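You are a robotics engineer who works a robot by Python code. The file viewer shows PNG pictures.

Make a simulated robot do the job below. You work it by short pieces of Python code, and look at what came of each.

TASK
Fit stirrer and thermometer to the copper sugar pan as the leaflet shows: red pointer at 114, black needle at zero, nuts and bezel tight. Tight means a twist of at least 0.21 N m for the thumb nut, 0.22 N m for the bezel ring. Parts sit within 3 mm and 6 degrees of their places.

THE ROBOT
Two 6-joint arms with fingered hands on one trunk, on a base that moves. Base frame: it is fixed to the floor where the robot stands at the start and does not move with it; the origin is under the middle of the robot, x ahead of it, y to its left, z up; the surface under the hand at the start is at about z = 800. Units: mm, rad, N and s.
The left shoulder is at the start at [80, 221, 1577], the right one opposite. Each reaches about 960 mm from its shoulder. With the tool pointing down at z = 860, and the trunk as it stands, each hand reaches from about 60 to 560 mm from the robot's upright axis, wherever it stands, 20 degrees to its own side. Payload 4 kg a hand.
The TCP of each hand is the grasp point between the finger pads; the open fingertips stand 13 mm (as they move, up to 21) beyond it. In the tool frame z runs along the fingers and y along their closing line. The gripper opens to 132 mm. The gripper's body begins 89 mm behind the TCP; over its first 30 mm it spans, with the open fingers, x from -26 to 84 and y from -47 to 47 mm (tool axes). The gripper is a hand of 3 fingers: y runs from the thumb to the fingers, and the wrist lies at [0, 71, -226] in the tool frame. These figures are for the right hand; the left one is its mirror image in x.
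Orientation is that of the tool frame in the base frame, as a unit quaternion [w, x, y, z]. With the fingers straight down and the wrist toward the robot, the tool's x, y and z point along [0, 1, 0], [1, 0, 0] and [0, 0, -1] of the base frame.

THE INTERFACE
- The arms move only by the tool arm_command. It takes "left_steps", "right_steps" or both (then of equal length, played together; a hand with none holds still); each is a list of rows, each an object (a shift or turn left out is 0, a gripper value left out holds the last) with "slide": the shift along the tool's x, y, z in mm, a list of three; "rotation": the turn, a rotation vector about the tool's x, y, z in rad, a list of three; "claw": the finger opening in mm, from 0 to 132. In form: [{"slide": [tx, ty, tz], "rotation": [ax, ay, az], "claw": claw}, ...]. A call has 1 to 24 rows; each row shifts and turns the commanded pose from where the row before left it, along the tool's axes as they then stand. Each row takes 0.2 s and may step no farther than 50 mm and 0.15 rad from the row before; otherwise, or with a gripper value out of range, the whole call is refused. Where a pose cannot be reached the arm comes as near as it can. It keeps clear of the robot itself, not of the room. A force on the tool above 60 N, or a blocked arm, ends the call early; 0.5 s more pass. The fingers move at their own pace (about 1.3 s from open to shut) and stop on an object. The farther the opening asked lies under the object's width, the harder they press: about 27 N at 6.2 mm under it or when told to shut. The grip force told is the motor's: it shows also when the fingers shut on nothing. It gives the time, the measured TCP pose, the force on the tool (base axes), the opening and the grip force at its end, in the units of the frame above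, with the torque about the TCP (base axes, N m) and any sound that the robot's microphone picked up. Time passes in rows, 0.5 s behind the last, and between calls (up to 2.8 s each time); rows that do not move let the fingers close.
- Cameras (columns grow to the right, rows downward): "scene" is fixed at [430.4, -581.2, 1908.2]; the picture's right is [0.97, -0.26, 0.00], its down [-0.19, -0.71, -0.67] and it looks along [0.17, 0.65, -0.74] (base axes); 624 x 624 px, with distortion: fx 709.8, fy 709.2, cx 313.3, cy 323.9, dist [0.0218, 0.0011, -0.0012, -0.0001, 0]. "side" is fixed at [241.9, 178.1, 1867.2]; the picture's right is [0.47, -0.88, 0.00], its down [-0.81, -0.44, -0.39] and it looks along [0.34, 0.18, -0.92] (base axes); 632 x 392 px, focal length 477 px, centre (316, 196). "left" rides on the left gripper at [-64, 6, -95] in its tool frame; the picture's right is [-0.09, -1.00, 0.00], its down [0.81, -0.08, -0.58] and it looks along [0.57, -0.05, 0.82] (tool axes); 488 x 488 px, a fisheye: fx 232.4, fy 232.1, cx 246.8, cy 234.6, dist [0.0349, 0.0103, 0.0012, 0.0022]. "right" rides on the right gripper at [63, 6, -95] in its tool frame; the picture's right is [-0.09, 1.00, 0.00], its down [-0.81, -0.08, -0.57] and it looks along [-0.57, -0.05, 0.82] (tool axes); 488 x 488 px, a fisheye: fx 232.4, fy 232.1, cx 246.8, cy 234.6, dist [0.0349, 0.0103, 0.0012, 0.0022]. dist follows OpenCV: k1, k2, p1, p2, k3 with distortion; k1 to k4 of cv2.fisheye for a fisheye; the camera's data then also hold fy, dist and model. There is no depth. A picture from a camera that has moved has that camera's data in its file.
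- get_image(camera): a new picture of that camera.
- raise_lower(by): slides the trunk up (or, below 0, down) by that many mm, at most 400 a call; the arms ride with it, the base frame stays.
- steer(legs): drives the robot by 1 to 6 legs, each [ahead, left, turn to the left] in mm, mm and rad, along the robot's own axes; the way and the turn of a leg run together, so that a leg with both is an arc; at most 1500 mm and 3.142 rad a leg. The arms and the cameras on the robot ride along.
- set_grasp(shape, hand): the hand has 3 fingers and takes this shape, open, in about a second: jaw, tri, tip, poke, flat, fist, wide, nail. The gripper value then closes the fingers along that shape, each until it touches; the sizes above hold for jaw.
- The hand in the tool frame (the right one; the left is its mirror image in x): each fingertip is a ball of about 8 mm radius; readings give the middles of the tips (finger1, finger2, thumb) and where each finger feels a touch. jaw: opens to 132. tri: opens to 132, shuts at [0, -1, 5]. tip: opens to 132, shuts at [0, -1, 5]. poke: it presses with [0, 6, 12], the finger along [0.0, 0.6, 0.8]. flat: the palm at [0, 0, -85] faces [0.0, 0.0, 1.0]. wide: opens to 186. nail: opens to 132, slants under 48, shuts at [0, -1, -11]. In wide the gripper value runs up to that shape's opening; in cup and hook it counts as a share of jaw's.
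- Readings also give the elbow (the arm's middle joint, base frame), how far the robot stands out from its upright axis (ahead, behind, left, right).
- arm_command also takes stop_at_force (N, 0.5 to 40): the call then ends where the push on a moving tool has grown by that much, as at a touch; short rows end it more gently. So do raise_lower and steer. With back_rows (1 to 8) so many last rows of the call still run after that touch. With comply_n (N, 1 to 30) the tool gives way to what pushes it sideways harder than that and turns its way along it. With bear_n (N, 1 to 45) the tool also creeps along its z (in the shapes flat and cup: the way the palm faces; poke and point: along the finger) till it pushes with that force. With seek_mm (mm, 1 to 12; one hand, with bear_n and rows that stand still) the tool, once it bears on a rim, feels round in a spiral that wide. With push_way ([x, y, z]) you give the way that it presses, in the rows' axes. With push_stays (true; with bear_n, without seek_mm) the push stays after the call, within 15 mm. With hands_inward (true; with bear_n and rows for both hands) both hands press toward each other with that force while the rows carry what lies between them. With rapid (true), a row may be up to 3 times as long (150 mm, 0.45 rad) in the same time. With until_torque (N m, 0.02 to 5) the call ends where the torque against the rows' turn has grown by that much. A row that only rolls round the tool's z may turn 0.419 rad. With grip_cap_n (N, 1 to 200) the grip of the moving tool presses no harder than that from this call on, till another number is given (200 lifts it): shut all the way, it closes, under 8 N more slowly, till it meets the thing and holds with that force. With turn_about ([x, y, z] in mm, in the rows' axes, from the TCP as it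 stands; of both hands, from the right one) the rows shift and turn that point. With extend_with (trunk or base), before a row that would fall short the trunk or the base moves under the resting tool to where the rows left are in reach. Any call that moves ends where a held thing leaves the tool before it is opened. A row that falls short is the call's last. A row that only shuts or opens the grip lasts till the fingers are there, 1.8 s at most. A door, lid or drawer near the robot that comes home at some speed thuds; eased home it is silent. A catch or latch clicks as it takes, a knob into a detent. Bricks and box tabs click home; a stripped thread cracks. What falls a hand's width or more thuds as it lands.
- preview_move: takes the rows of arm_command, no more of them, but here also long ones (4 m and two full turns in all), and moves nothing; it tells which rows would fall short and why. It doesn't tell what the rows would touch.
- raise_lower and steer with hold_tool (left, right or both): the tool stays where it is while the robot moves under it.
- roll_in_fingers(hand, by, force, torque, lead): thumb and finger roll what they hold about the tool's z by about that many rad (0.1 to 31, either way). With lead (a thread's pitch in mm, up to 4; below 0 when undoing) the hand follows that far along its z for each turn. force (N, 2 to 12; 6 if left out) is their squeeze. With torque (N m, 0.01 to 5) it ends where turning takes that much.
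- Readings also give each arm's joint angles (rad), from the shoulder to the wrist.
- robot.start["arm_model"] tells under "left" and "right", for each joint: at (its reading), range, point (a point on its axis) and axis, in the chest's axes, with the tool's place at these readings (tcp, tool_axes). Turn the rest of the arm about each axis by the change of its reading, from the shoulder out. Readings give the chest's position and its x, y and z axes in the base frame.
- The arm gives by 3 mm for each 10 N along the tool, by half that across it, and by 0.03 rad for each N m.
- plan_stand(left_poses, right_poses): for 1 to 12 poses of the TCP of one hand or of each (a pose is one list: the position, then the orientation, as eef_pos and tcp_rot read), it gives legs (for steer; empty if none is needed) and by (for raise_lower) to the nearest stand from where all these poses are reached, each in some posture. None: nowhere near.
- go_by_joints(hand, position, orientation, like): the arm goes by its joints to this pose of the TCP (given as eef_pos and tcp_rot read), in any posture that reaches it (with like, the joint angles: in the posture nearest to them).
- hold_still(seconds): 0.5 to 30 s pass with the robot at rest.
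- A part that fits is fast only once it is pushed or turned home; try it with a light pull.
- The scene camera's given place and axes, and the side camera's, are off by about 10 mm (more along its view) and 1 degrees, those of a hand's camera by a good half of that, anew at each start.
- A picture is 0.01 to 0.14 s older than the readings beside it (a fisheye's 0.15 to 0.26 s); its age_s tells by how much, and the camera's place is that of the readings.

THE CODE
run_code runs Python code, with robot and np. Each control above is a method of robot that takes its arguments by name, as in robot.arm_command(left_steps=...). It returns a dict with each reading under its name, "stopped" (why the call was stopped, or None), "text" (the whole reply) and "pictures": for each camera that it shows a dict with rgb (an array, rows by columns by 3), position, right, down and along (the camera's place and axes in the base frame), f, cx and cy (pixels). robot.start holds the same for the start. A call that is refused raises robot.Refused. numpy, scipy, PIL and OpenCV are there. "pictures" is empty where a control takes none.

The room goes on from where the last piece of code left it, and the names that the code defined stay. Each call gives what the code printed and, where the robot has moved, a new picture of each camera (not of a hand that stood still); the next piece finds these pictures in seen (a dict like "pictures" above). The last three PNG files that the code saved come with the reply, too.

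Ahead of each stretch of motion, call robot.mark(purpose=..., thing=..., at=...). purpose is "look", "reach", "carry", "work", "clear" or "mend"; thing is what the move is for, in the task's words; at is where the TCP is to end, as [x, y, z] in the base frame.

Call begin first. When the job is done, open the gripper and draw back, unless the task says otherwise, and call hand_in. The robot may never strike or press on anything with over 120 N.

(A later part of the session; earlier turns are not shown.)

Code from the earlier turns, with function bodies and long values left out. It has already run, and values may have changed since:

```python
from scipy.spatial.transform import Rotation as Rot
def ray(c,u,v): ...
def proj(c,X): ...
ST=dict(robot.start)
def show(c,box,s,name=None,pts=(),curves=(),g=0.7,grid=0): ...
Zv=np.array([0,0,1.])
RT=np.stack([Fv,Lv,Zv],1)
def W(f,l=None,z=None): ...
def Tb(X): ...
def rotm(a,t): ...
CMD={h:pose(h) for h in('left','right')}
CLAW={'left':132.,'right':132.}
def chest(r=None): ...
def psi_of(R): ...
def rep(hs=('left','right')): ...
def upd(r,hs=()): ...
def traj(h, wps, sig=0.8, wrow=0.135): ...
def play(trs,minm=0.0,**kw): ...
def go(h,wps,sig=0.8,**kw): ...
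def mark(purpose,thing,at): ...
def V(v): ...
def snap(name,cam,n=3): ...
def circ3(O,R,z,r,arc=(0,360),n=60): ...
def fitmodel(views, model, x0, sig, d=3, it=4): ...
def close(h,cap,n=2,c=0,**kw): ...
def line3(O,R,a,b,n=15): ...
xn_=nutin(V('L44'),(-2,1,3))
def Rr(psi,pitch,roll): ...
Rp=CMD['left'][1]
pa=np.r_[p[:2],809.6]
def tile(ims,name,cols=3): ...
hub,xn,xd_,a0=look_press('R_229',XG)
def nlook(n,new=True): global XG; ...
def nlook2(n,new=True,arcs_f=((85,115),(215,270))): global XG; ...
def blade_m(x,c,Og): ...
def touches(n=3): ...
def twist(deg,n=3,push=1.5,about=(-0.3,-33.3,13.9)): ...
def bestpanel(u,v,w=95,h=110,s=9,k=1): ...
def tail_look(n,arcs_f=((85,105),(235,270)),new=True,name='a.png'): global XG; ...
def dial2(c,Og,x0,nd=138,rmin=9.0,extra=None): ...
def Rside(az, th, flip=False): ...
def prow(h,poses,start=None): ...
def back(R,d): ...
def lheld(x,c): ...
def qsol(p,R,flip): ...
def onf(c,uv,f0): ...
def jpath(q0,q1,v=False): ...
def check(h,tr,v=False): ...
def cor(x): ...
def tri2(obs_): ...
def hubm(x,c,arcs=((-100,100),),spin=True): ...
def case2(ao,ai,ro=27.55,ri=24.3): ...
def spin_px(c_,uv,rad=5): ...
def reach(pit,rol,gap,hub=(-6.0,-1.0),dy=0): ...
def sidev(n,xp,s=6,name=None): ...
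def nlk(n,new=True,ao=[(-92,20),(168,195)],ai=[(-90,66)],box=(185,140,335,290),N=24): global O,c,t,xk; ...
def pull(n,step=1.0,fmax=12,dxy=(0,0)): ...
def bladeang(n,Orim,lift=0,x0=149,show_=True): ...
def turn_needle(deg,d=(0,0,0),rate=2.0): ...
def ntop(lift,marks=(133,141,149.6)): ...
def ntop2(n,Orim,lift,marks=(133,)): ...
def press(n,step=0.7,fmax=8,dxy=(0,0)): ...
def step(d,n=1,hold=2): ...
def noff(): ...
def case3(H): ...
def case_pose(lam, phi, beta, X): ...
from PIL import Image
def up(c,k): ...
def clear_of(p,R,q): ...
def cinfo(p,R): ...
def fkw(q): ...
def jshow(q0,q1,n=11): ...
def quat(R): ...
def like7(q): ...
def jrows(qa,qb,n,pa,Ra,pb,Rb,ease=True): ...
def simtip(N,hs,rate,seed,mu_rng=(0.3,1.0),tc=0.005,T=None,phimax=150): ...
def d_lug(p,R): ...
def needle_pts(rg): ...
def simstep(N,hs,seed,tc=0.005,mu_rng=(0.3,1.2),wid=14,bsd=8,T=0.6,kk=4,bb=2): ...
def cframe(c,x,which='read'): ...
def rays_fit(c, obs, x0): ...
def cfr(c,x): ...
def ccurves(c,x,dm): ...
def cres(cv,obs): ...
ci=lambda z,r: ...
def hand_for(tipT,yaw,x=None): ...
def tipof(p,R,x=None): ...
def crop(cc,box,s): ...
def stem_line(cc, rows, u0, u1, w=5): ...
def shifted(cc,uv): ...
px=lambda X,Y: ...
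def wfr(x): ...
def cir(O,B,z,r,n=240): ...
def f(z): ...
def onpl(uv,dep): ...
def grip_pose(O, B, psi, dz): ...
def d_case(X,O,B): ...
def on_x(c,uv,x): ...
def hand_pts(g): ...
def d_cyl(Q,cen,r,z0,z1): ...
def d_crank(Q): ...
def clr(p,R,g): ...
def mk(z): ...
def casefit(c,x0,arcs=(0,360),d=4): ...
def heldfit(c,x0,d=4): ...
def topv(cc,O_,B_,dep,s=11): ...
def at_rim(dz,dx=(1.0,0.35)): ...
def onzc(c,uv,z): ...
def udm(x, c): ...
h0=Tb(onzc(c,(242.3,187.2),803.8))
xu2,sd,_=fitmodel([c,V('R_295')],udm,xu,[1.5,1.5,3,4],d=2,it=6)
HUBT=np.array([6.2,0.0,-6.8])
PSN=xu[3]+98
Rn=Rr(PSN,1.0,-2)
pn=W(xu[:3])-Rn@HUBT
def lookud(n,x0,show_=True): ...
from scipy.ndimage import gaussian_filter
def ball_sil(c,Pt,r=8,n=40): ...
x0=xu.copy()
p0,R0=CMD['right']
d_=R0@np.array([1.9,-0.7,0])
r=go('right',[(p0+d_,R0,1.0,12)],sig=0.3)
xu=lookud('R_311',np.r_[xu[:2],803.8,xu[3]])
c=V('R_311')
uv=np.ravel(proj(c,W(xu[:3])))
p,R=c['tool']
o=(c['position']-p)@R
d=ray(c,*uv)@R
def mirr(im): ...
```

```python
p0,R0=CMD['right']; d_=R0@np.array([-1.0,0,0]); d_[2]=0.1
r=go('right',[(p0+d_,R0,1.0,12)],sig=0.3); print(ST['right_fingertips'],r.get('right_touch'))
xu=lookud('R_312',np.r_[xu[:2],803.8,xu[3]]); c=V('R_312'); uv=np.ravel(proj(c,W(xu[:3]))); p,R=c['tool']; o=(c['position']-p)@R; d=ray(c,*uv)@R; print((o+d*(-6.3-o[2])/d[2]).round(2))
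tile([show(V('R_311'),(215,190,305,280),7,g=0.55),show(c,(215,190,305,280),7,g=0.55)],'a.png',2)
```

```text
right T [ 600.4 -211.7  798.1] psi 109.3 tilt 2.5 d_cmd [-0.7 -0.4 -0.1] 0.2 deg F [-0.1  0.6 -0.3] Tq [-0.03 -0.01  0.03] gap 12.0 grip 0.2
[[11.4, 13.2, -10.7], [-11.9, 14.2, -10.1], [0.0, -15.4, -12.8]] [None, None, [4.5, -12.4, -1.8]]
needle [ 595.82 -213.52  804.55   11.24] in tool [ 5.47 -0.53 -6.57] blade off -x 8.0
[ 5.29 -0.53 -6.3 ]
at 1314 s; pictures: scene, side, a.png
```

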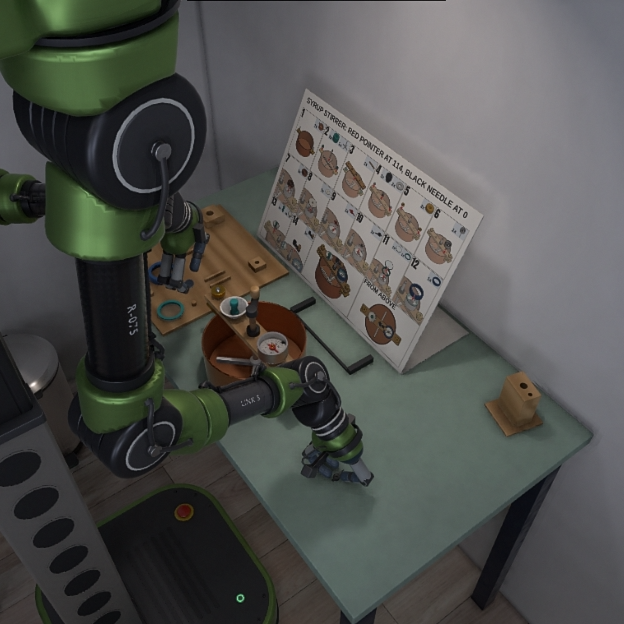

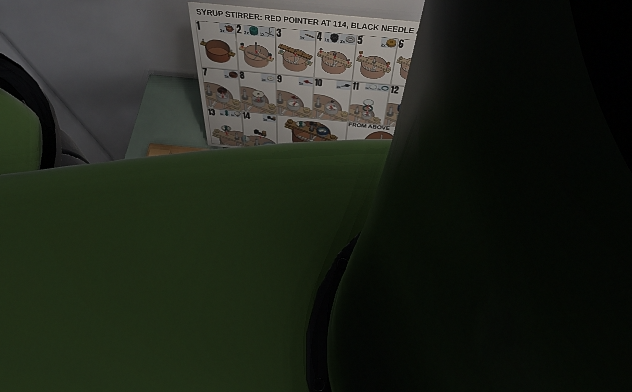

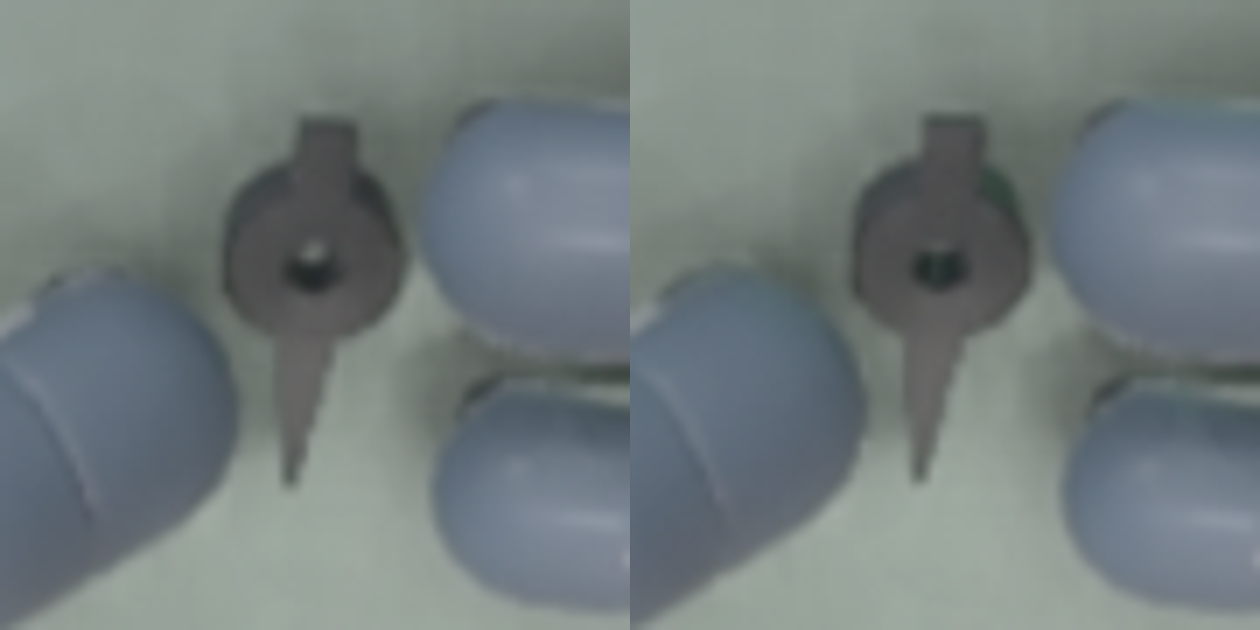

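```python
p0,R0=CMD['right']; d_=R0@np.array([-0.6,0,0]); d_[2]=0.35
r=go('right',[(p0+d_,R0,1.0,12)],sig=0.3)
r=close('right',4,n=1); c=snap('R_313','right',12)
tile([show(V('R_312'),(215,190,305,280),7,g=0.55),show(c,(215,190,305,280),7,g=0.55)],'a.png',2)
```

```text
right T [ 602.2 -210.1  799.8] psi 109.3 tilt 2.5 d_cmd [0.6 1.  1.2] 0.2 deg F [ 0.7 -0.4  0.4] Tq [ 0.01 -0.04  0.01] gap 12.0 grip 0.1
right T [ 602.5 -211.7  800.2] psi 109.3 tilt 2.7 d_cmd [ 0.8 -0.6  1.6] 0.2 deg F [-0.5 -0.5  1.1] Tq [ 0.01 -0.01 -0.04] gap 0.0 grip 3.6
[[11.1, 9.8, -10.6], [-12.2, 4.4, -11.3], [-0.6, -9.1, -12.5]] [[8.1, 4.4, -2.1], None, [4.9, -6.6, -3.0]]
at 1316 s; pictures: scene, right, side, a.png
```

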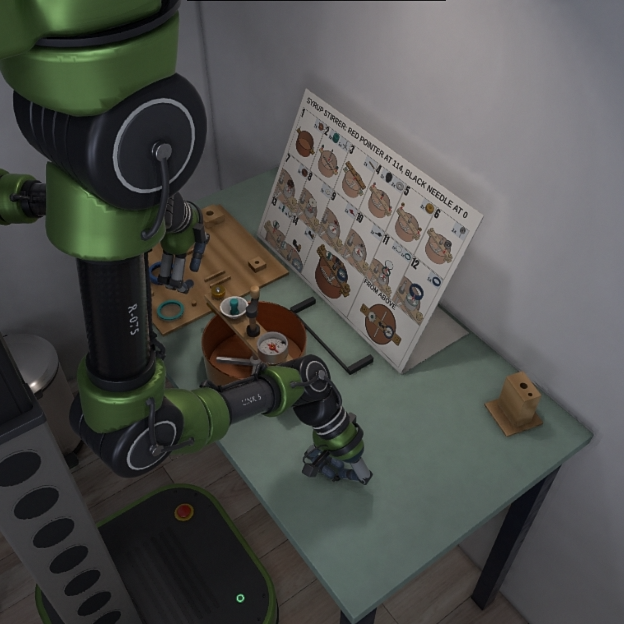

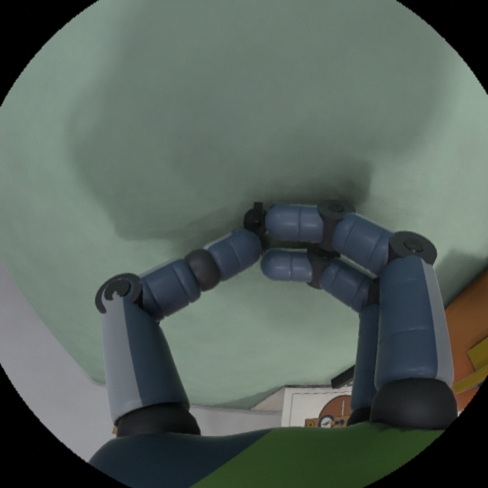

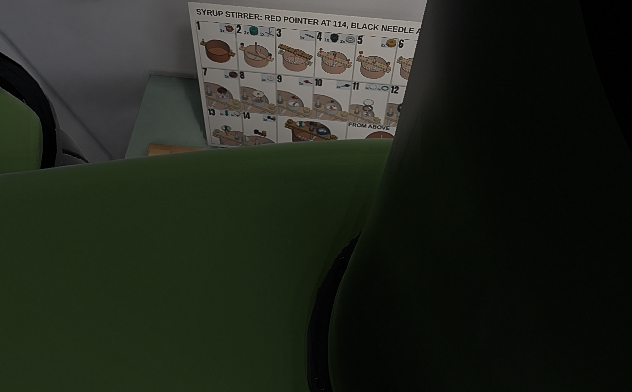

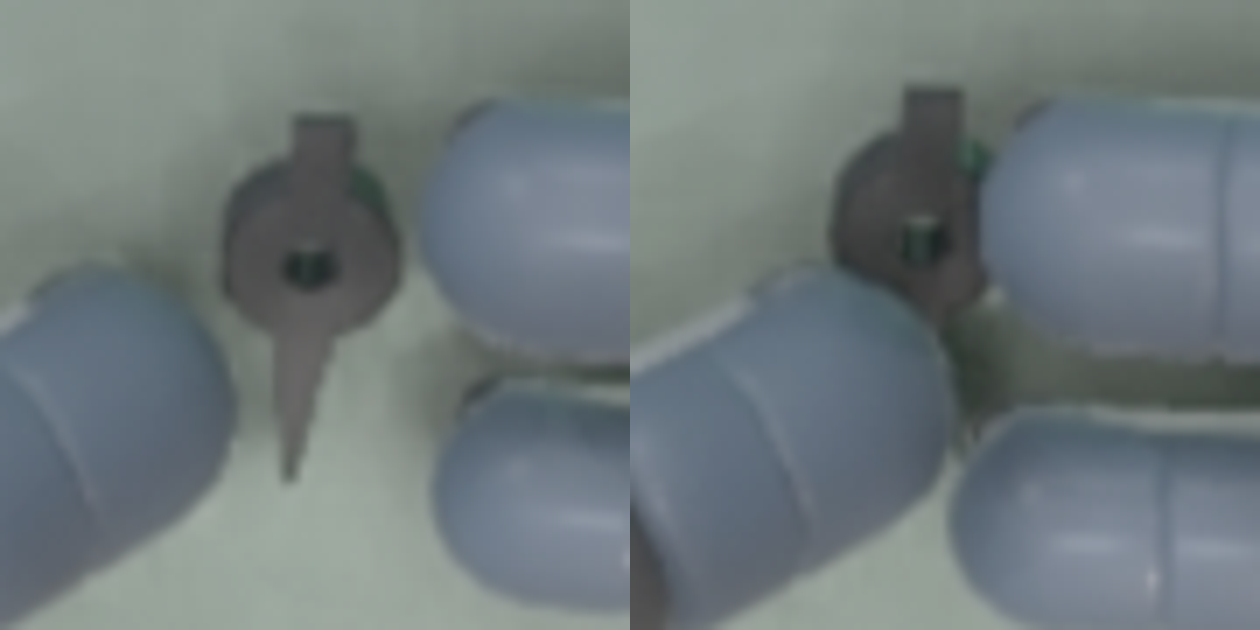

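```python
p0,R0=CMD['right']; HB_=np.array([7.0,-1.5,-0.5]); Rf=Rr(172,1.0,-2); pf=W(761.5,-42.7,811.5+9)-Rf@HB_
tr=traj('right',[(p0+Zv*6,R0,3,0),(p0+W(10,4,24),Rr(112,1,-2),12,0),(W(705,-150,832),Rr(143,1,-2),24,0),(pf+W(-2,-12,6),Rr(169,1,-2),22,0),(pf,Rf,7,0)],0.7)
def d_pan(Q): return np.minimum(d_cyl(Q,[617,77],116,800,887),np.linalg.norm(np.c_[np.maximum(abs(Q[:,0]-617)-24,0),np.maximum(-66-Q[:,1],0),np.maximum(Q[:,2]-925,0)],axis=1))
print([round(d_pan((p+hand_pts(12)@R.T)@RT).min()-10) for p,R,g in tr],check('right',tr))
mark('mend','black needle onto the foot of the stand, to turn it over',pf)
r=play({'right':tr}); print(r['stopped'],ST['right_fingertips'],r.get('right_touch'))
c=snap('R_314','right',16); show(c,(190,150,330,290),7,'a.png',g=0.5,grid=10)
```

```text
[90, 90, 90, 88, 84, 74, 64, 55, 50, 46, 42, 43, 35, 26, 21, 17, 15, 14] 0.6807712932884863
right T [759.9 -35.6 820.9] psi 171.8 tilt 2.3 d_cmd [-1.1 -0.   0.7] 0.4 deg F [ 0.1 -0.6  0.9] Tq [-0.01 -0.01 -0.01] gap 0.0 grip 3.9
None [[11.1, 9.8, -10.6], [-12.0, 3.9, -12.3], [-0.6, -9.1, -12.5]] [[7.7, 5.5, -3.0], None, [5.6, -5.5, -2.2]]
at 1320 s; pictures: scene, right, side, a.png
```

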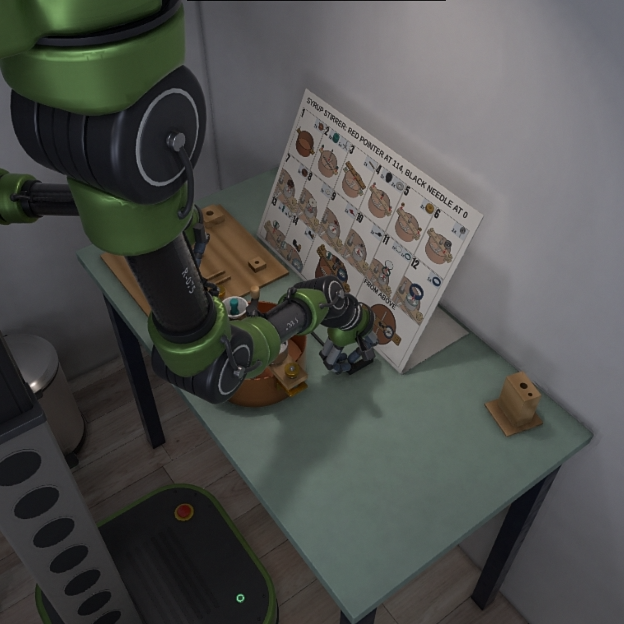

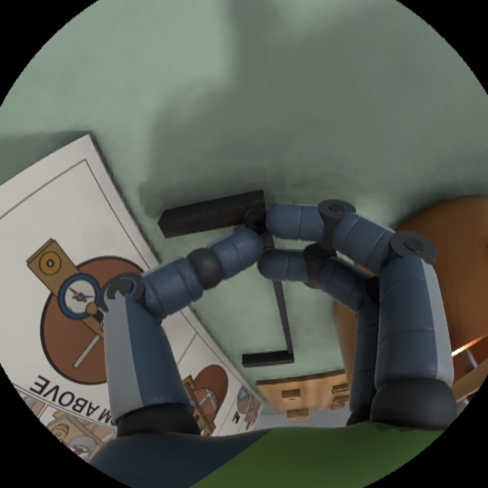

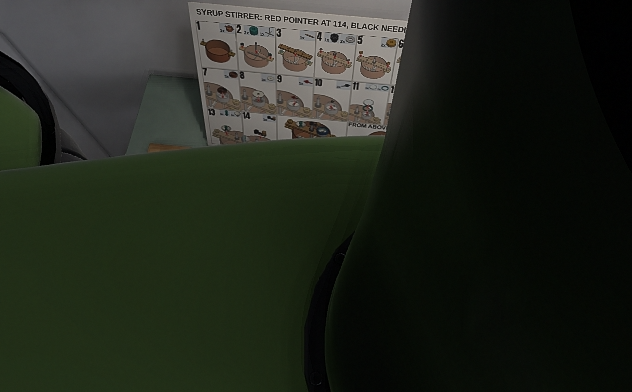

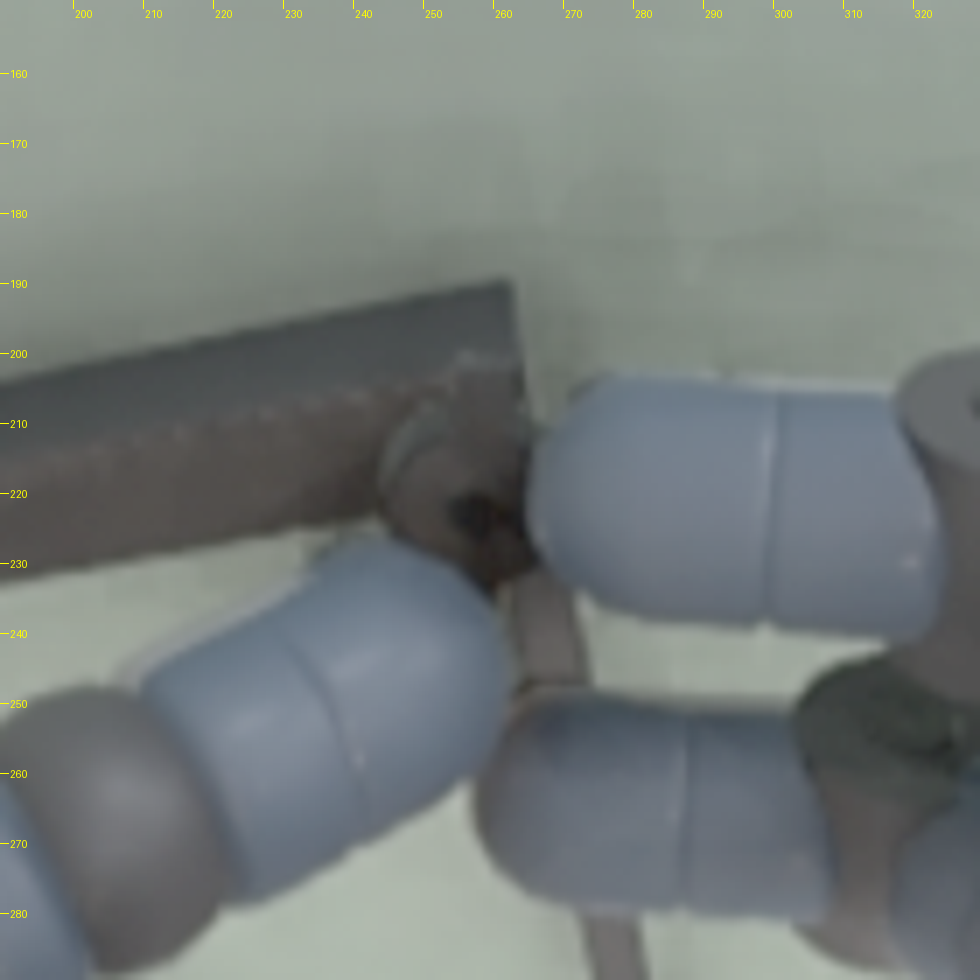

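```python
c=V('R_314'); p,R=c['tool']
def footm(x,c):
    O=W(x[:3]); B=RT@rotm(Zv,np.radians(x[3])); w,h,L_=x[4],x[5],60.5   # O: top front right corner
    return [line3(O,B,(2,0,-h),(58,0,-h),20),line3(O,B,(16,0,0),(58,0,0),14),line3(O,B,(22,w,0),(58,w,0),14),line3(O,B,(0,0,-h+1),(0,0,-2),6),line3(O,B,(L_,1,0),(L_,w-1,0),5),line3(O,B,(0,50,-h+5),(0,200,-h+5),20)]
b=Tb(onzc(c,(262.5,189.5),799.5)); print(b)
xf_,sd,cv=fitmodel([c],footm,[b[0],b[1],811.5,0,11.5,12],[2,2,1.0,1,1,1],d=2.5,it=6); print(xf_.round(2),sd.round(2))
uv=(257.2,223.0); o=(c['position']-p)@R; d=ray(c,*uv)@R; top_=o+d*(-4.8-o[2])/d[2]; print('hub top in tool',top_.round(2),'on table',Tb(p+R@top_).round(2),'from the corner',(Tb(p+R@top_)-xf_[:3]).round(2))
show(c,(150,170,330,300),6,'a.png',g=0.5,grid=10,curves=cv[0])
```

```text
[756.71 -46.98 799.5 ]
[756.54 -46.95 811.77  -0.38  11.74  12.57] [0.12 0.24 0.31 0.06 0.19 0.35]
hub top in tool [ 7.19 -1.15 -4.8 ] on table [761.04 -42.98 824.78] from the corner [ 4.49  3.97 13.01]
at 1320 s; pictures: a.png
```

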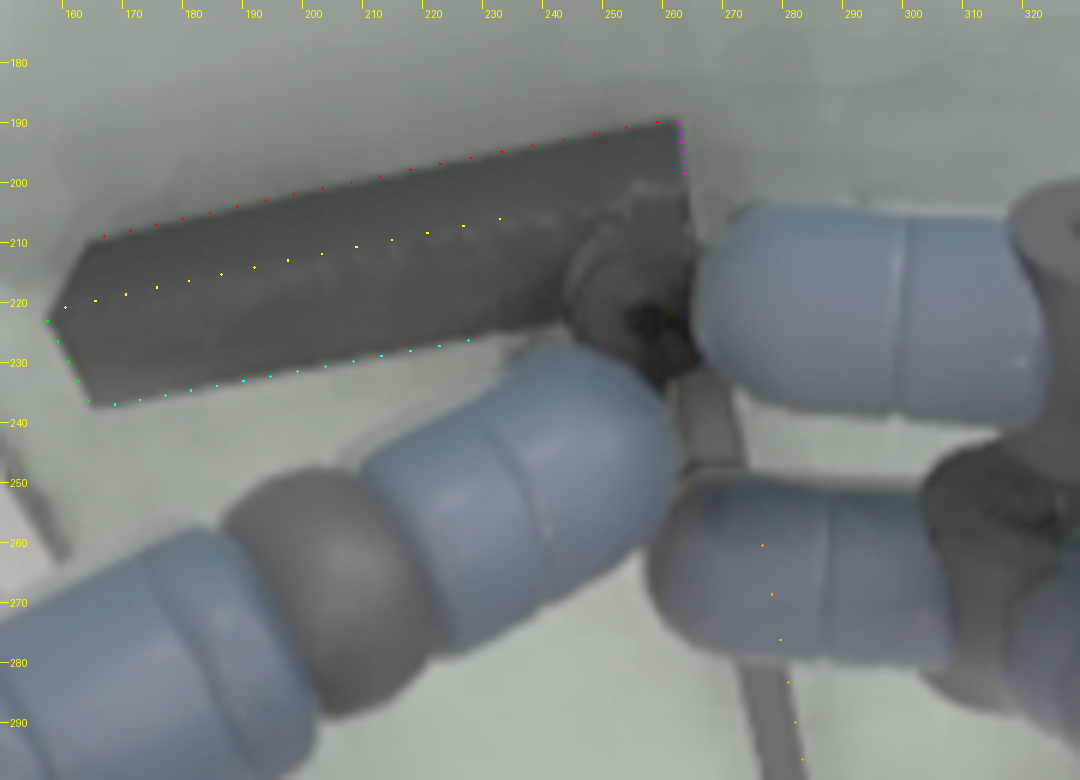

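```python
p0,R0=CMD['right']
r=go('right',[(p0+W(-0.3,1.0,-5),R0,2.5,0),(p0+W(-0.3,1.0,-9.2),R0,1.2,0)],sig=0.3,stop_at_force=2.2); print(ST['right_fingertips'],r.get('right_touch'))
def footlook(n,top_uv=None):
    global xf_
    c=snap(n,'right',16); best=None
    for dz in(0,):
        x,sd,cv=fitmodel([c],footm,xf_,[2,2,2,0.5,0.1,0.1],d=4,it=7)
    xf_=x; p,R=c['tool']; print('foot',x.round(2),'corner in tool',((W(x[:3])-p)@R).round(2),'tcp over foot %.2f'%(Tb(p)[2]-x[2])); return c,cv
c,cv=footlook('R_315'); show(c,(150,170,330,300),6,'a.png',g=0.5,grid=10,curves=cv[0])
```

```text
STOPPED: stopped in row 7 (right hand): the force on the tool changed by as much as was asked; the commanded pose now lies on the row's line, as far along as the tool got
right T [759.6 -33.7 813.3] psi 172.2 tilt 2.3 d_cmd [0. 0. 0.] 0.0 deg F [-0.9  0.   0.1] Tq [0.01 0.02 0.  ] gap 0.0 grip 4.8
[[11.1, 9.8, -10.6], [-12.0, 3.9, -12.3], [-0.6, -9.1, -12.5]] [[7.6, 4.8, -2.5], None, [4.7, -5.4, -2.5]]
foot [755.39 -47.25 812.57  -0.7   11.74  12.55] corner in tool [14.01  2.33  0.18] tcp over foot 0.73
at 1322 s; pictures: scene, right, side, a.png
```

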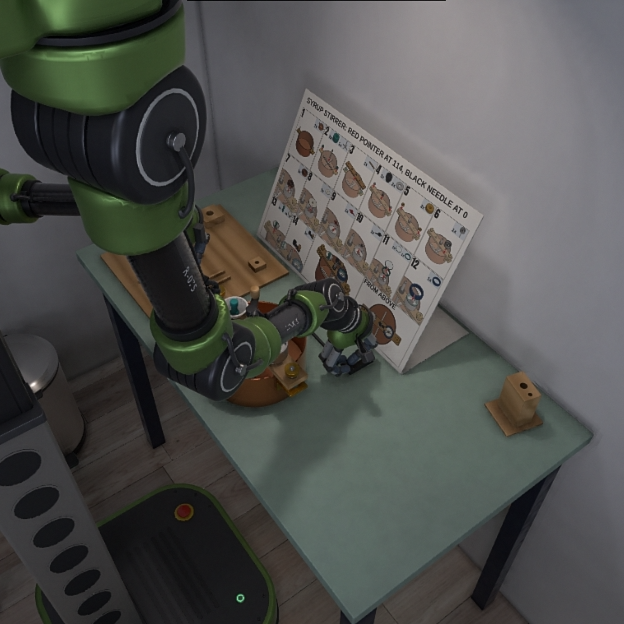

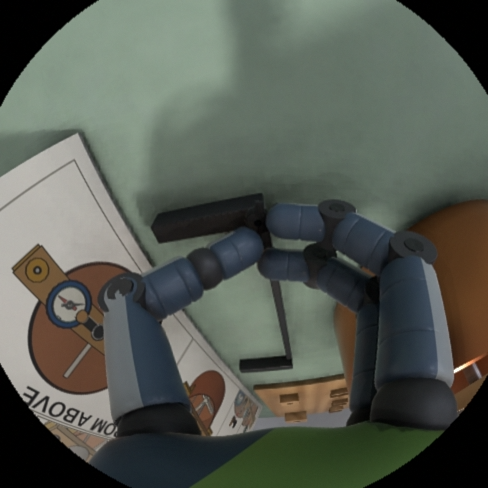

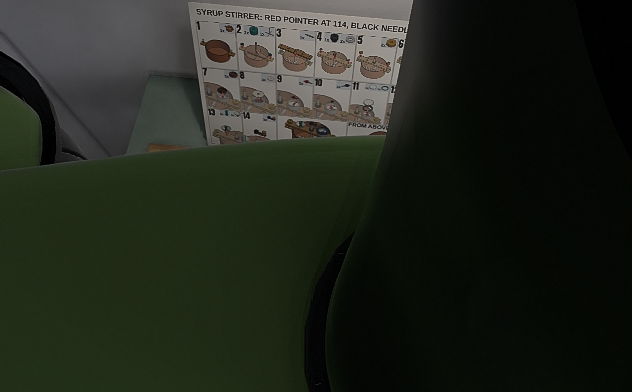

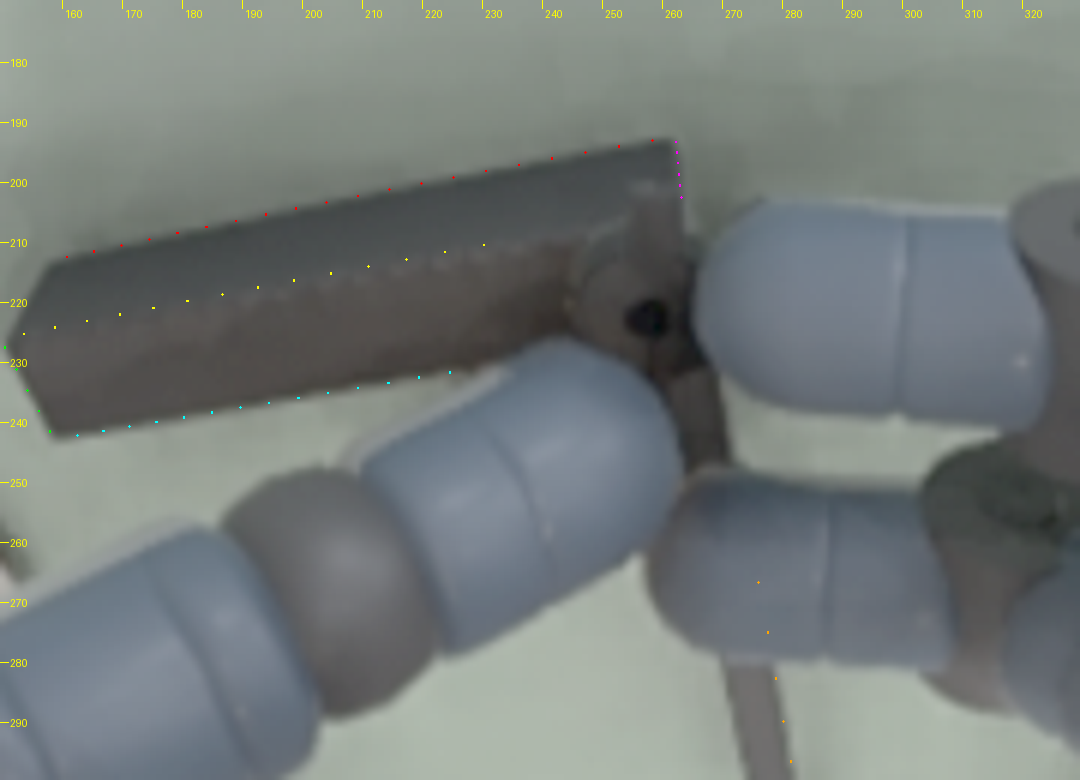

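```python
r=upd(robot.arm_command(right_steps=[{'claw':5},{'claw':12},{'claw':20}])); CLAW['right']=20; rep(('right',)); print(ST['right_fingertips'],r.get('right_touch'))
c,cv=footlook('R_316'); show(c,(200,180,310,280),9,'a.png',g=0.45,grid=10)
```

```text
right T [759.8 -35.  813.5] psi 172.2 tilt 2.3 d_cmd [ 0.2 -1.3  0.2] 0.0 deg F [-0.1  0.4  0.1] Tq [ 0.02 -0.01  0.04] gap 19.1 grip 0.1
[[12.3, 17.3, -9.8], [-11.6, 17.9, -10.7], [0.8, -18.4, -11.0]] None
foot [755.61 -47.34 813.41  -0.78  11.73  12.53] corner in tool [14.04  2.09 -0.65] tcp over foot -0.11
at 1323 s; pictures: scene, right, side, a.png
```

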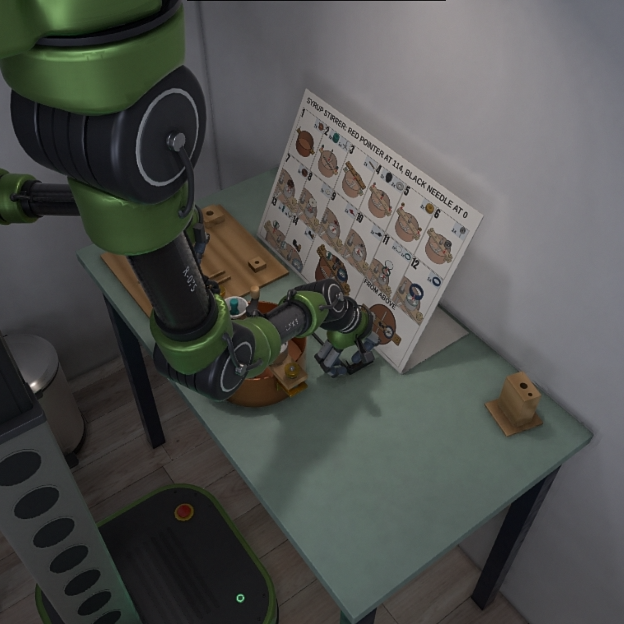

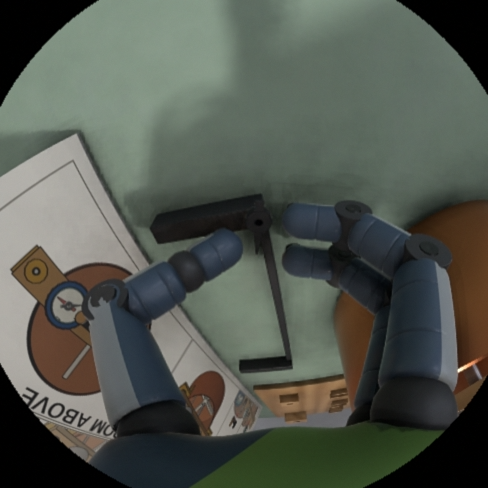

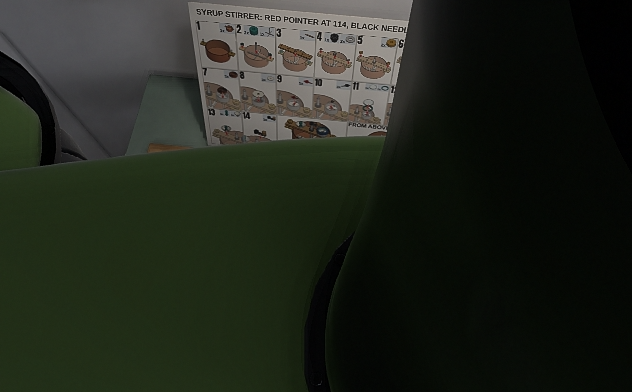

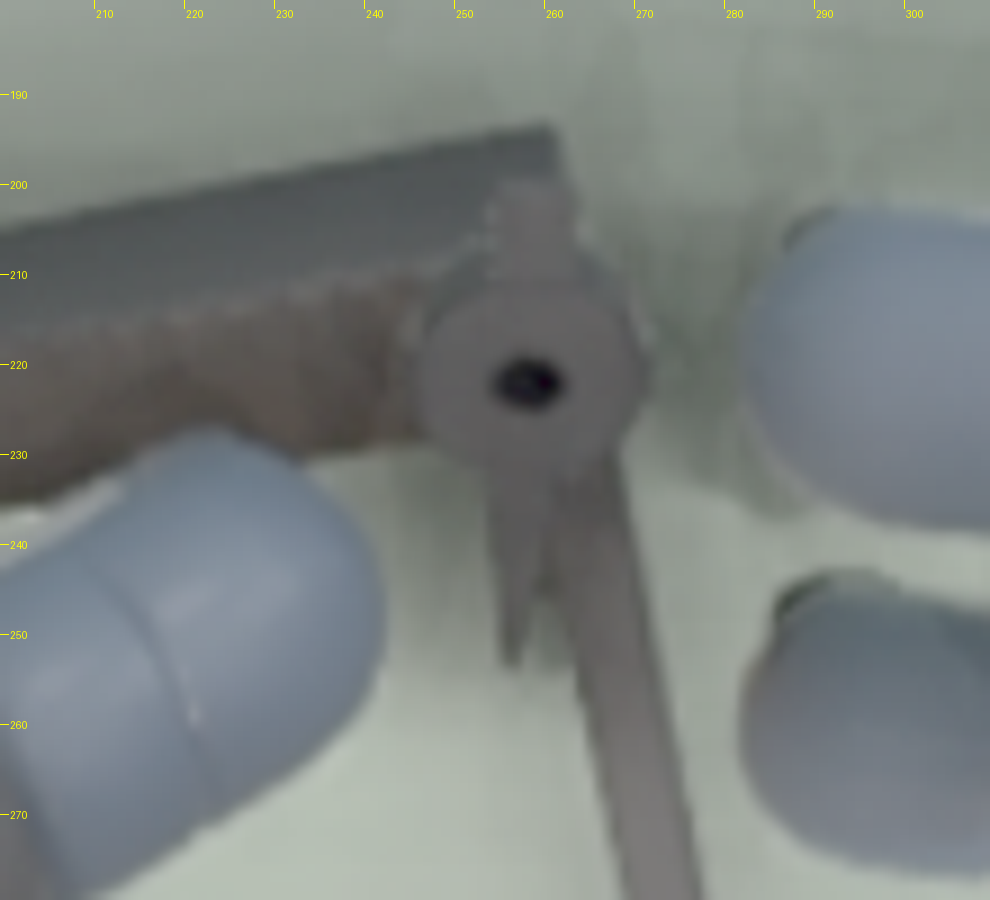

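```python
def simstep2(N,bes,seed,tc=0.005,h0=12.3,ov=(0.15,0.6),v0=15,wid=11.7,T=0.55):
    rg=np.random.default_rng(seed); P,com,I=needle_pts(rg); h=np.full(N,h0); mu=rg.uniform(.3,1.2,N); b0=np.array(bes,float)[np.arange(N)%len(bes)]
    be=np.radians(b0+rg.normal(0,2,N)); R=Rot.from_euler('z',(be+np.pi/2)[:,None]).as_matrix()@np.diag([1,-1,-1.]); x=np.stack([rg.uniform(*ov,N),rg.uniform(-1,2,N),np.full(N,4.3-com[2])],1)
    E=np.stack([np.zeros(29),np.linspace(-wid/2,wid/2,29),np.zeros(29)],1); v=np.zeros((N,3)); v[:,0]=v0; w=np.zeros((N,3)); dt=3e-4; k=4/tc**2; b=4/tc
    for it in range(int(T/dt)):
        r_=P@R.transpose(0,2,1); X=x[:,None]+r_
        pen=np.minimum(np.minimum(-X[...,0],-X[...,2]),wid/2-abs(X[...,1])); pb=np.minimum(np.minimum(np.minimum(-X[...,0],X[...,0]+5),5-h0-X[...,2]),X[...,1]); pt=-h[:,None]-X[...,2]; D=np.maximum(np.maximum(pen,pb),pt); i,j=np.nonzero(D>0)
        c=X[i,j]; d=D[i,j]; n=np.where((abs(d+c[:,0])<1e-9)[:,None],[1.,0,0],[0,0,1.]); rr=r_[i,j]
        re_=E[None]-x[:,None]; B=re_@R+com; rho=np.hypot(B[...,0],B[...,1]); dz=np.minimum(B[...,2],4.3-B[...,2]); De=np.minimum(dz,6.05-rho); i2,j2=np.nonzero(De>0)
        bq=B[i2,j2]; nb=np.where((dz[i2,j2]<6.05-rho[i2,j2])[:,None],np.outer(np.where(bq[:,2]>2.15,-1,1),[0,0,1.]),-np.c_[bq[:,:2]/np.maximum(rho[i2,j2],1e-6)[:,None],0*bq[:,2]])
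        i=np.r_[i,i2]; n=np.r_[n,np.einsum('nij,nj->ni',R[i2],nb)]; d=np.r_[d,De[i2,j2]]; rr=np.r_[rr,re_[i2,j2]]; F=np.zeros((N,3)); Tq=np.zeros((N,3))
        if len(i):
            vp=v[i]+np.cross(w[i],rr); vn=(vp*n).sum(1); cnt=np.bincount(i,minlength=N)[i]
            def meff(n): a=np.einsum('nij,ni->nj',R[i],np.cross(rr,n)); return 1/(1+(a*a/I).sum(1))
            fn=np.maximum(0,k*d-b*vn)*meff(n)/np.sqrt(cnt); vt=vp-vn[:,None]*n; sp=np.linalg.norm(vt,axis=1)+1e-9; t=vt/sp[:,None]
            ft=np.minimum(mu[i]*fn,sp*meff(t)/dt/cnt); f=fn[:,None]*n-ft[:,None]*t; tq=np.cross(rr,f)
            for a in range(3): F[:,a]=np.bincount(i,f[:,a],N); Tq[:,a]=np.bincount(i,tq[:,a],N)
        v+=dt*(F+[0,0,-9810]); wb=np.einsum('nij,ni->nj',R,w); wb+=dt*(np.einsum('nij,ni->nj',R,Tq)-np.cross(wb,I*wb))/I; w=np.einsum('nij,nj->ni',R,wb); x+=dt*v; R=Rot.from_rotvec(w*dt).as_matrix()@R
    return b0,mu,R[:,2,2],x
for ov,v0 in(((0.1,0.5),12),((1.0,2.0),20),((0.3,0.8),50)):
    b_,mu_,up_,x_=simstep2(300,[-15,-5,5,13,20],3,ov=ov,v0=v0); print('overhang',ov,'speed',v0)
    for bb in np.unique(b_):
        print(' ',bb,*['| up %.2f lean %.2f x %.0f'%((up_[m]>0.9).mean(),(abs(up_[m])<0.9).mean(),x_[m,0].mean()) for m in[(b_==bb)&(mu_>=lo)&(mu_<hi) for lo,hi in((.3,.55),(.55,.85),(.85,1.2))]])
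```

```text
overhang (0.1, 0.5) speed 12
  -15.0 | up 0.72 lean 0.28 x 9 | up 1.00 lean 0.00 x 11 | up 1.00 lean 0.00 x 10
  -5.0 | up 0.83 lean 0.17 x 10 | up 1.00 lean 0.00 x 10 | up 1.00 lean 0.00 x 10
  5.0 | up 0.93 lean 0.07 x 10 | up 1.00 lean 0.00 x 10 | up 1.00 lean 0.00 x 10
  13.0 | up 0.50 lean 0.50 x 8 | up 1.00 lean 0.00 x 11 | up 1.00 lean 0.00 x 11
  20.0 | up 0.36 lean 0.64 x 6 | up 1.00 lean 0.00 x 11 | up 1.00 lean 0.00 x 11
overhang (1.0, 2.0) speed 20
  -15.0 | up 0.28 lean 0.72 x 6 | up 0.77 lean 0.23 x 9 | up 0.88 lean 0.12 x 10
  -5.0 | up 0.50 lean 0.50 x 7 | up 0.73 lean 0.27 x 9 | up 0.92 lean 0.08 x 10
  5.0 | up 0.43 lean 0.57 x 7 | up 0.59 lean 0.41 x 8 | up 1.00 lean 0.00 x 11
  13.0 | up 0.17 lean 0.83 x 5 | up 0.64 lean 0.36 x 8 | up 0.69 lean 0.31 x 9
  20.0 | up 0.18 lean 0.82 x 5 | up 0.29 lean 0.71 x 5 | up 0.57 lean 0.43 x 7
overhang (0.3, 0.8) speed 50
  -15.0 | up 0.89 lean 0.11 x 10 | up 1.00 lean 0.00 x 11 | up 1.00 lean 0.00 x 10
  -5.0 | up 1.00 lean 0.00 x 11 | up 1.00 lean 0.00 x 10 | up 1.00 lean 0.00 x 11
  5.0 | up 1.00 lean 0.00 x 11 | up 1.00 lean 0.00 x 10 | up 1.00 lean 0.00 x 10
  13.0 | up 0.75 lean 0.25 x 10 | up 1.00 lean 0.00 x 11 | up 1.00 lean 0.00 x 11
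  20.0 | up 0.64 lean 0.36 x 8 | up 1.00 lean 0.00 x 10 | up 1.00 lean 0.00 x 11
at 1323 s; pictures: none, as the robot has not moved
```

```python
cc=V('R_306'); xp_,sd,cv=fitmodel([cc],lambda x,c:[circ3(W(x[0],x[1],886),RT,0,x[2],[(195,245),(295,350),(10,50),(130,170)],n=90)],[617,77,102],[3,3,6],d=6,it=7); print('pan',xp_)
PANR=xp_[2]+3
p0,R0=CMD['right']; u=W(-1,0,0); side=R0[:,0]*1.3
steps=[(2.5,0.5,0.6),(7,1,1.2),(13,1,1.2),(17.5,1,1.2),(18.5,1,1.2)]
tr=[(p0+u*a+side*b+Zv*z,R0,20) for a,b,z in steps]
Q=(tr[-1][0]+hand_pts(20)@R0.T)@RT; cl_=d_cyl(Q,xp_[:2],PANR,800,887).min()-10; print('clearance to the pan',cl_)
assert cl_>4
mark('mend','push the black needle off the foot so that it turns over',tr[-1][0])
r=play({'right':tr}); print(r['stopped'],r.get('right_touch'))
c=snap('R_317','right',16); show(c,(200,160,310,270),9,'a.png',g=0.45,grid=10)
```

```text
pan [616.49  79.4  100.99]
clearance to the pan 12.924093535399805
right T [741.5 -35.9 815.9] psi 172.2 tilt 2.3 d_cmd [ 0.6 -0.9  1.4] 0.0 deg F [0.2 0.  0. ] Tq [0.   0.01 0.03] gap 19.4 grip 0.0
None None
at 1325 s; pictures: scene, right, side, a.png
```

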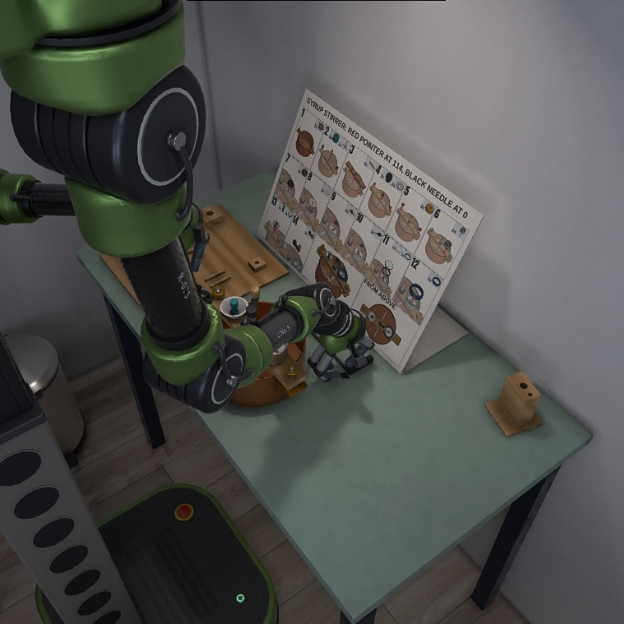

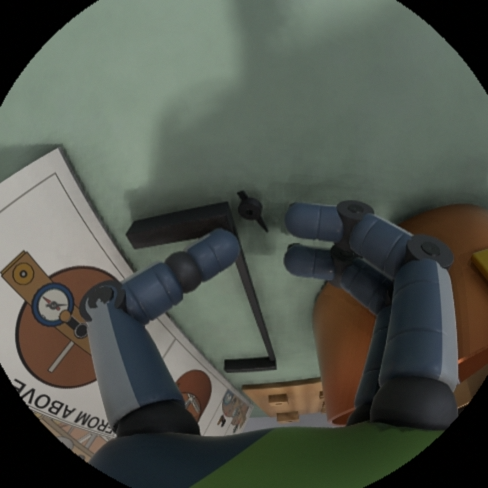

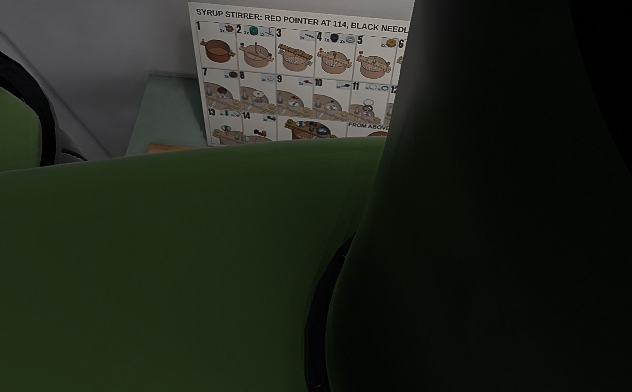

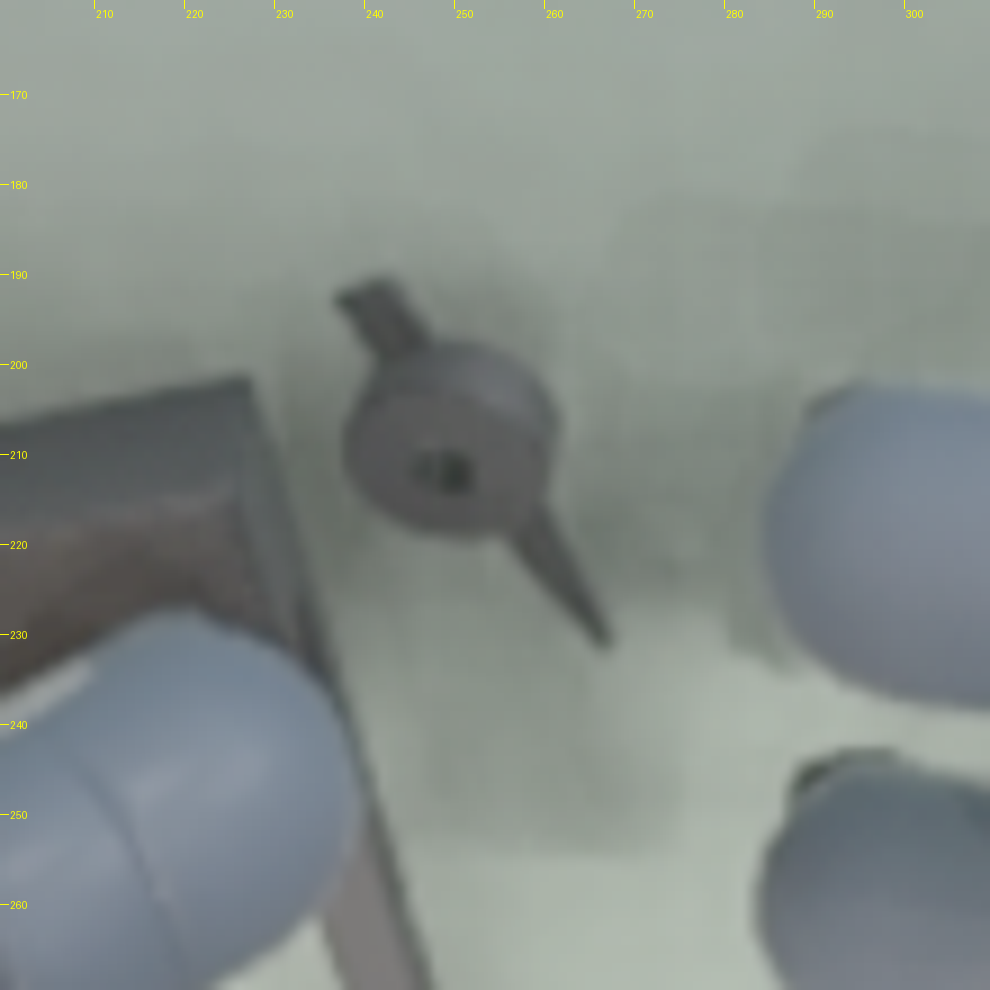

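```python
def upm(x,c):
    # needle lying right side up: x = centre of the hub's lower face, heading
    O=W(x[:3]); B=RT@rotm(Zv,np.radians(x[3])); a=np.degrees(np.arctan2(*Tb(c['position']-O)[[1,0]]))-x[3]
    def arcs(lo,hi):
        t=np.arange(lo,hi,7.5); t=t[np.abs(np.sin(np.radians(t)))>0.42]; t=np.radians(t); return t
    def ci(z,t,r=6.05): return O+np.stack([r*np.cos(t),r*np.sin(t),0*t+z],1)@B.T,np.stack([-np.sin(t),np.cos(t),0*t],1)@B.T
    return [ci(4.3,np.radians(np.arange(a+95,a+266,7.5))),ci(0,arcs(a-85,a+86)),line3(O,B,(10,1.5,.7),(19,0.45,.7),8),line3(O,B,(10,-1.5,.7),(19,-0.45,.7),8),line3(O,B,(-10.2,2,.7),(-7.5,2,.7),4),line3(O,B,(-10.2,-2,.7),(-7.5,-2,.7),4),line3(O,B,(-10.75,-1.3,.3),(-10.75,1.3,.3),3)]
c=V('R_317'); x,sd,cv=fitmodel([c],footm,xf_,[2,2,2,0.5,0.1,0.1],d=4,it=7); xf_=x; zt=x[2]-x[5]; print('foot',x.round(2),'table',zt)
h0=Tb(onzc(c,(248.9,211.8),zt+4.3)); t0=Tb(onzc(c,(267,231.5),zt+.6)); a0=np.degrees(np.arctan2(*(t0-h0)[[1,0]]))
xn_,sd,cv=fitmodel([c],upm,[h0[0],h0[1],zt,a0],[1.5,1.5,0.2,4],d=2,it=6); print(xn_.round(2),sd.round(2))
show(c,(220,180,290,245),12,'a.png',g=0.45,curves=cv[0])
def nail_pts(g):
    ty=np.interp(g,[0,1.5,8,12,20,24,48],[5,7,12,14,17.7,20,32]); pip=np.interp(g,[0,12,37,50],[44,47,52,56]); P_=[]
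    for x_ in(12,-12):
        a,m_,b=np.array([x_,ty,-11]),np.array([x_,ty+23,-17]),np.array([x_,pip+6,-45]); P_+=[a+(m_-a)*s for s in(0,.25,.5,.75,1)]+[m_+(b-m_)*s for s in(.33,.67,1)]+[b+(np.array([x_,36,-92])-b)*s for s in(.33,.67,1)]
    a,b=np.array([0,-max(ty+.7,9),-12.3]),np.array([0,-pip-3,-44]); P_+=[a+(b-a)*s for s in np.linspace(0,1,11)]
    return np.array(P_+[[x_,y_,-98] for x_ in(-18,18) for y_ in(-38,0,38)]+[[74,6,-95]])
def d_box(Q,lo,hi): return np.linalg.norm(np.maximum(np.maximum(np.array(lo)-Q,Q-np.array(hi)),0),axis=1)
def d_foot(Q): return np.minimum(d_box(Q,[xf_[0],xf_[1],790],[xf_[0]+61,xf_[1]+11.7,xf_[2]]),d_box(Q,[xf_[0],xf_[1],790],[xf_[0]+5,200,zt+5]))
def d_pan(Q): return np.minimum(d_cyl(Q,[616.5,79.4],104,800,887),d_box(Q,[593,-66,870],[641,0,925]))
pc,Rc=chest(); Rp=Rr(122,1,3); hub=W(xn_[0],xn_[1],zt); pa=hub-Rp@np.array([-12,4.0,0.6]); u=W(np.cos(np.radians(283)),np.sin(np.radians(283)),0); pb=pa+u*32
p0,R0=CMD['right']
tr=traj('right',[(np.r_[(p0[:2]+pa[:2])/2,p0[2]+1],Rr(147,1,0),6,20),(np.r_[pa[:2],pa[2]+11],Rp,6,20),(pa,Rp,4,20)],0.5)
for p,R,g in tr+[(pa+u*s,Rp,20) for s in range(4,33,4)]:
    Q=(p+nail_pts(g)@R.T)@RT; print(Tb(p).round(1),'%.0f'%psi_of(R),'foot %.1f pan %.0f'%(d_foot(Q).min()-8,d_pan(Q).min()-10),'m %.2f'%qsol(p,R,False)[0])
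```

```text
foot [754.82 -47.39 813.41  -0.64  11.68  12.51] table 800.9002797462703
Traceback (most recent call last):
  File "code602", line 10, in <module>
    xn_,sd,cv=fitmodel([c],upm,[h0[0],h0[1],zt,a0],[1.5,1.5,0.2,4],d=2,it=6); print(xn_.round(2),sd.round(2))
              ~~~~~~~~^^^^^^^^^^^^^^^^^^^^^^^^^^^^^^^^^^^^^^^^^^^^^^^^^^^^^^
  File "code23", line 20, in fitmodel
    s=least_squares(g,x,x_scale=sig); x=s.x
  File "code23", line 19, in g
    r=f(x); return np.r_[np.sign(r)*np.sqrt(np.log1p(r*r)),(x-x0)/sig]
  File "code23", line 17, in f
    def f(x): return np.concatenate([((proj(c,pts(x,c)[0])-e[0])*e[1]).sum(1)*e[2]/0.5 for c,e in zip(views,E)])
                                       ~~~~~~~~~~~~~~~~~~~^~~~~
ValueError: operands could not be broadcast together with shapes (67,2) (66,2)
at 1325 s; pictures: none, as the robot has not moved
```

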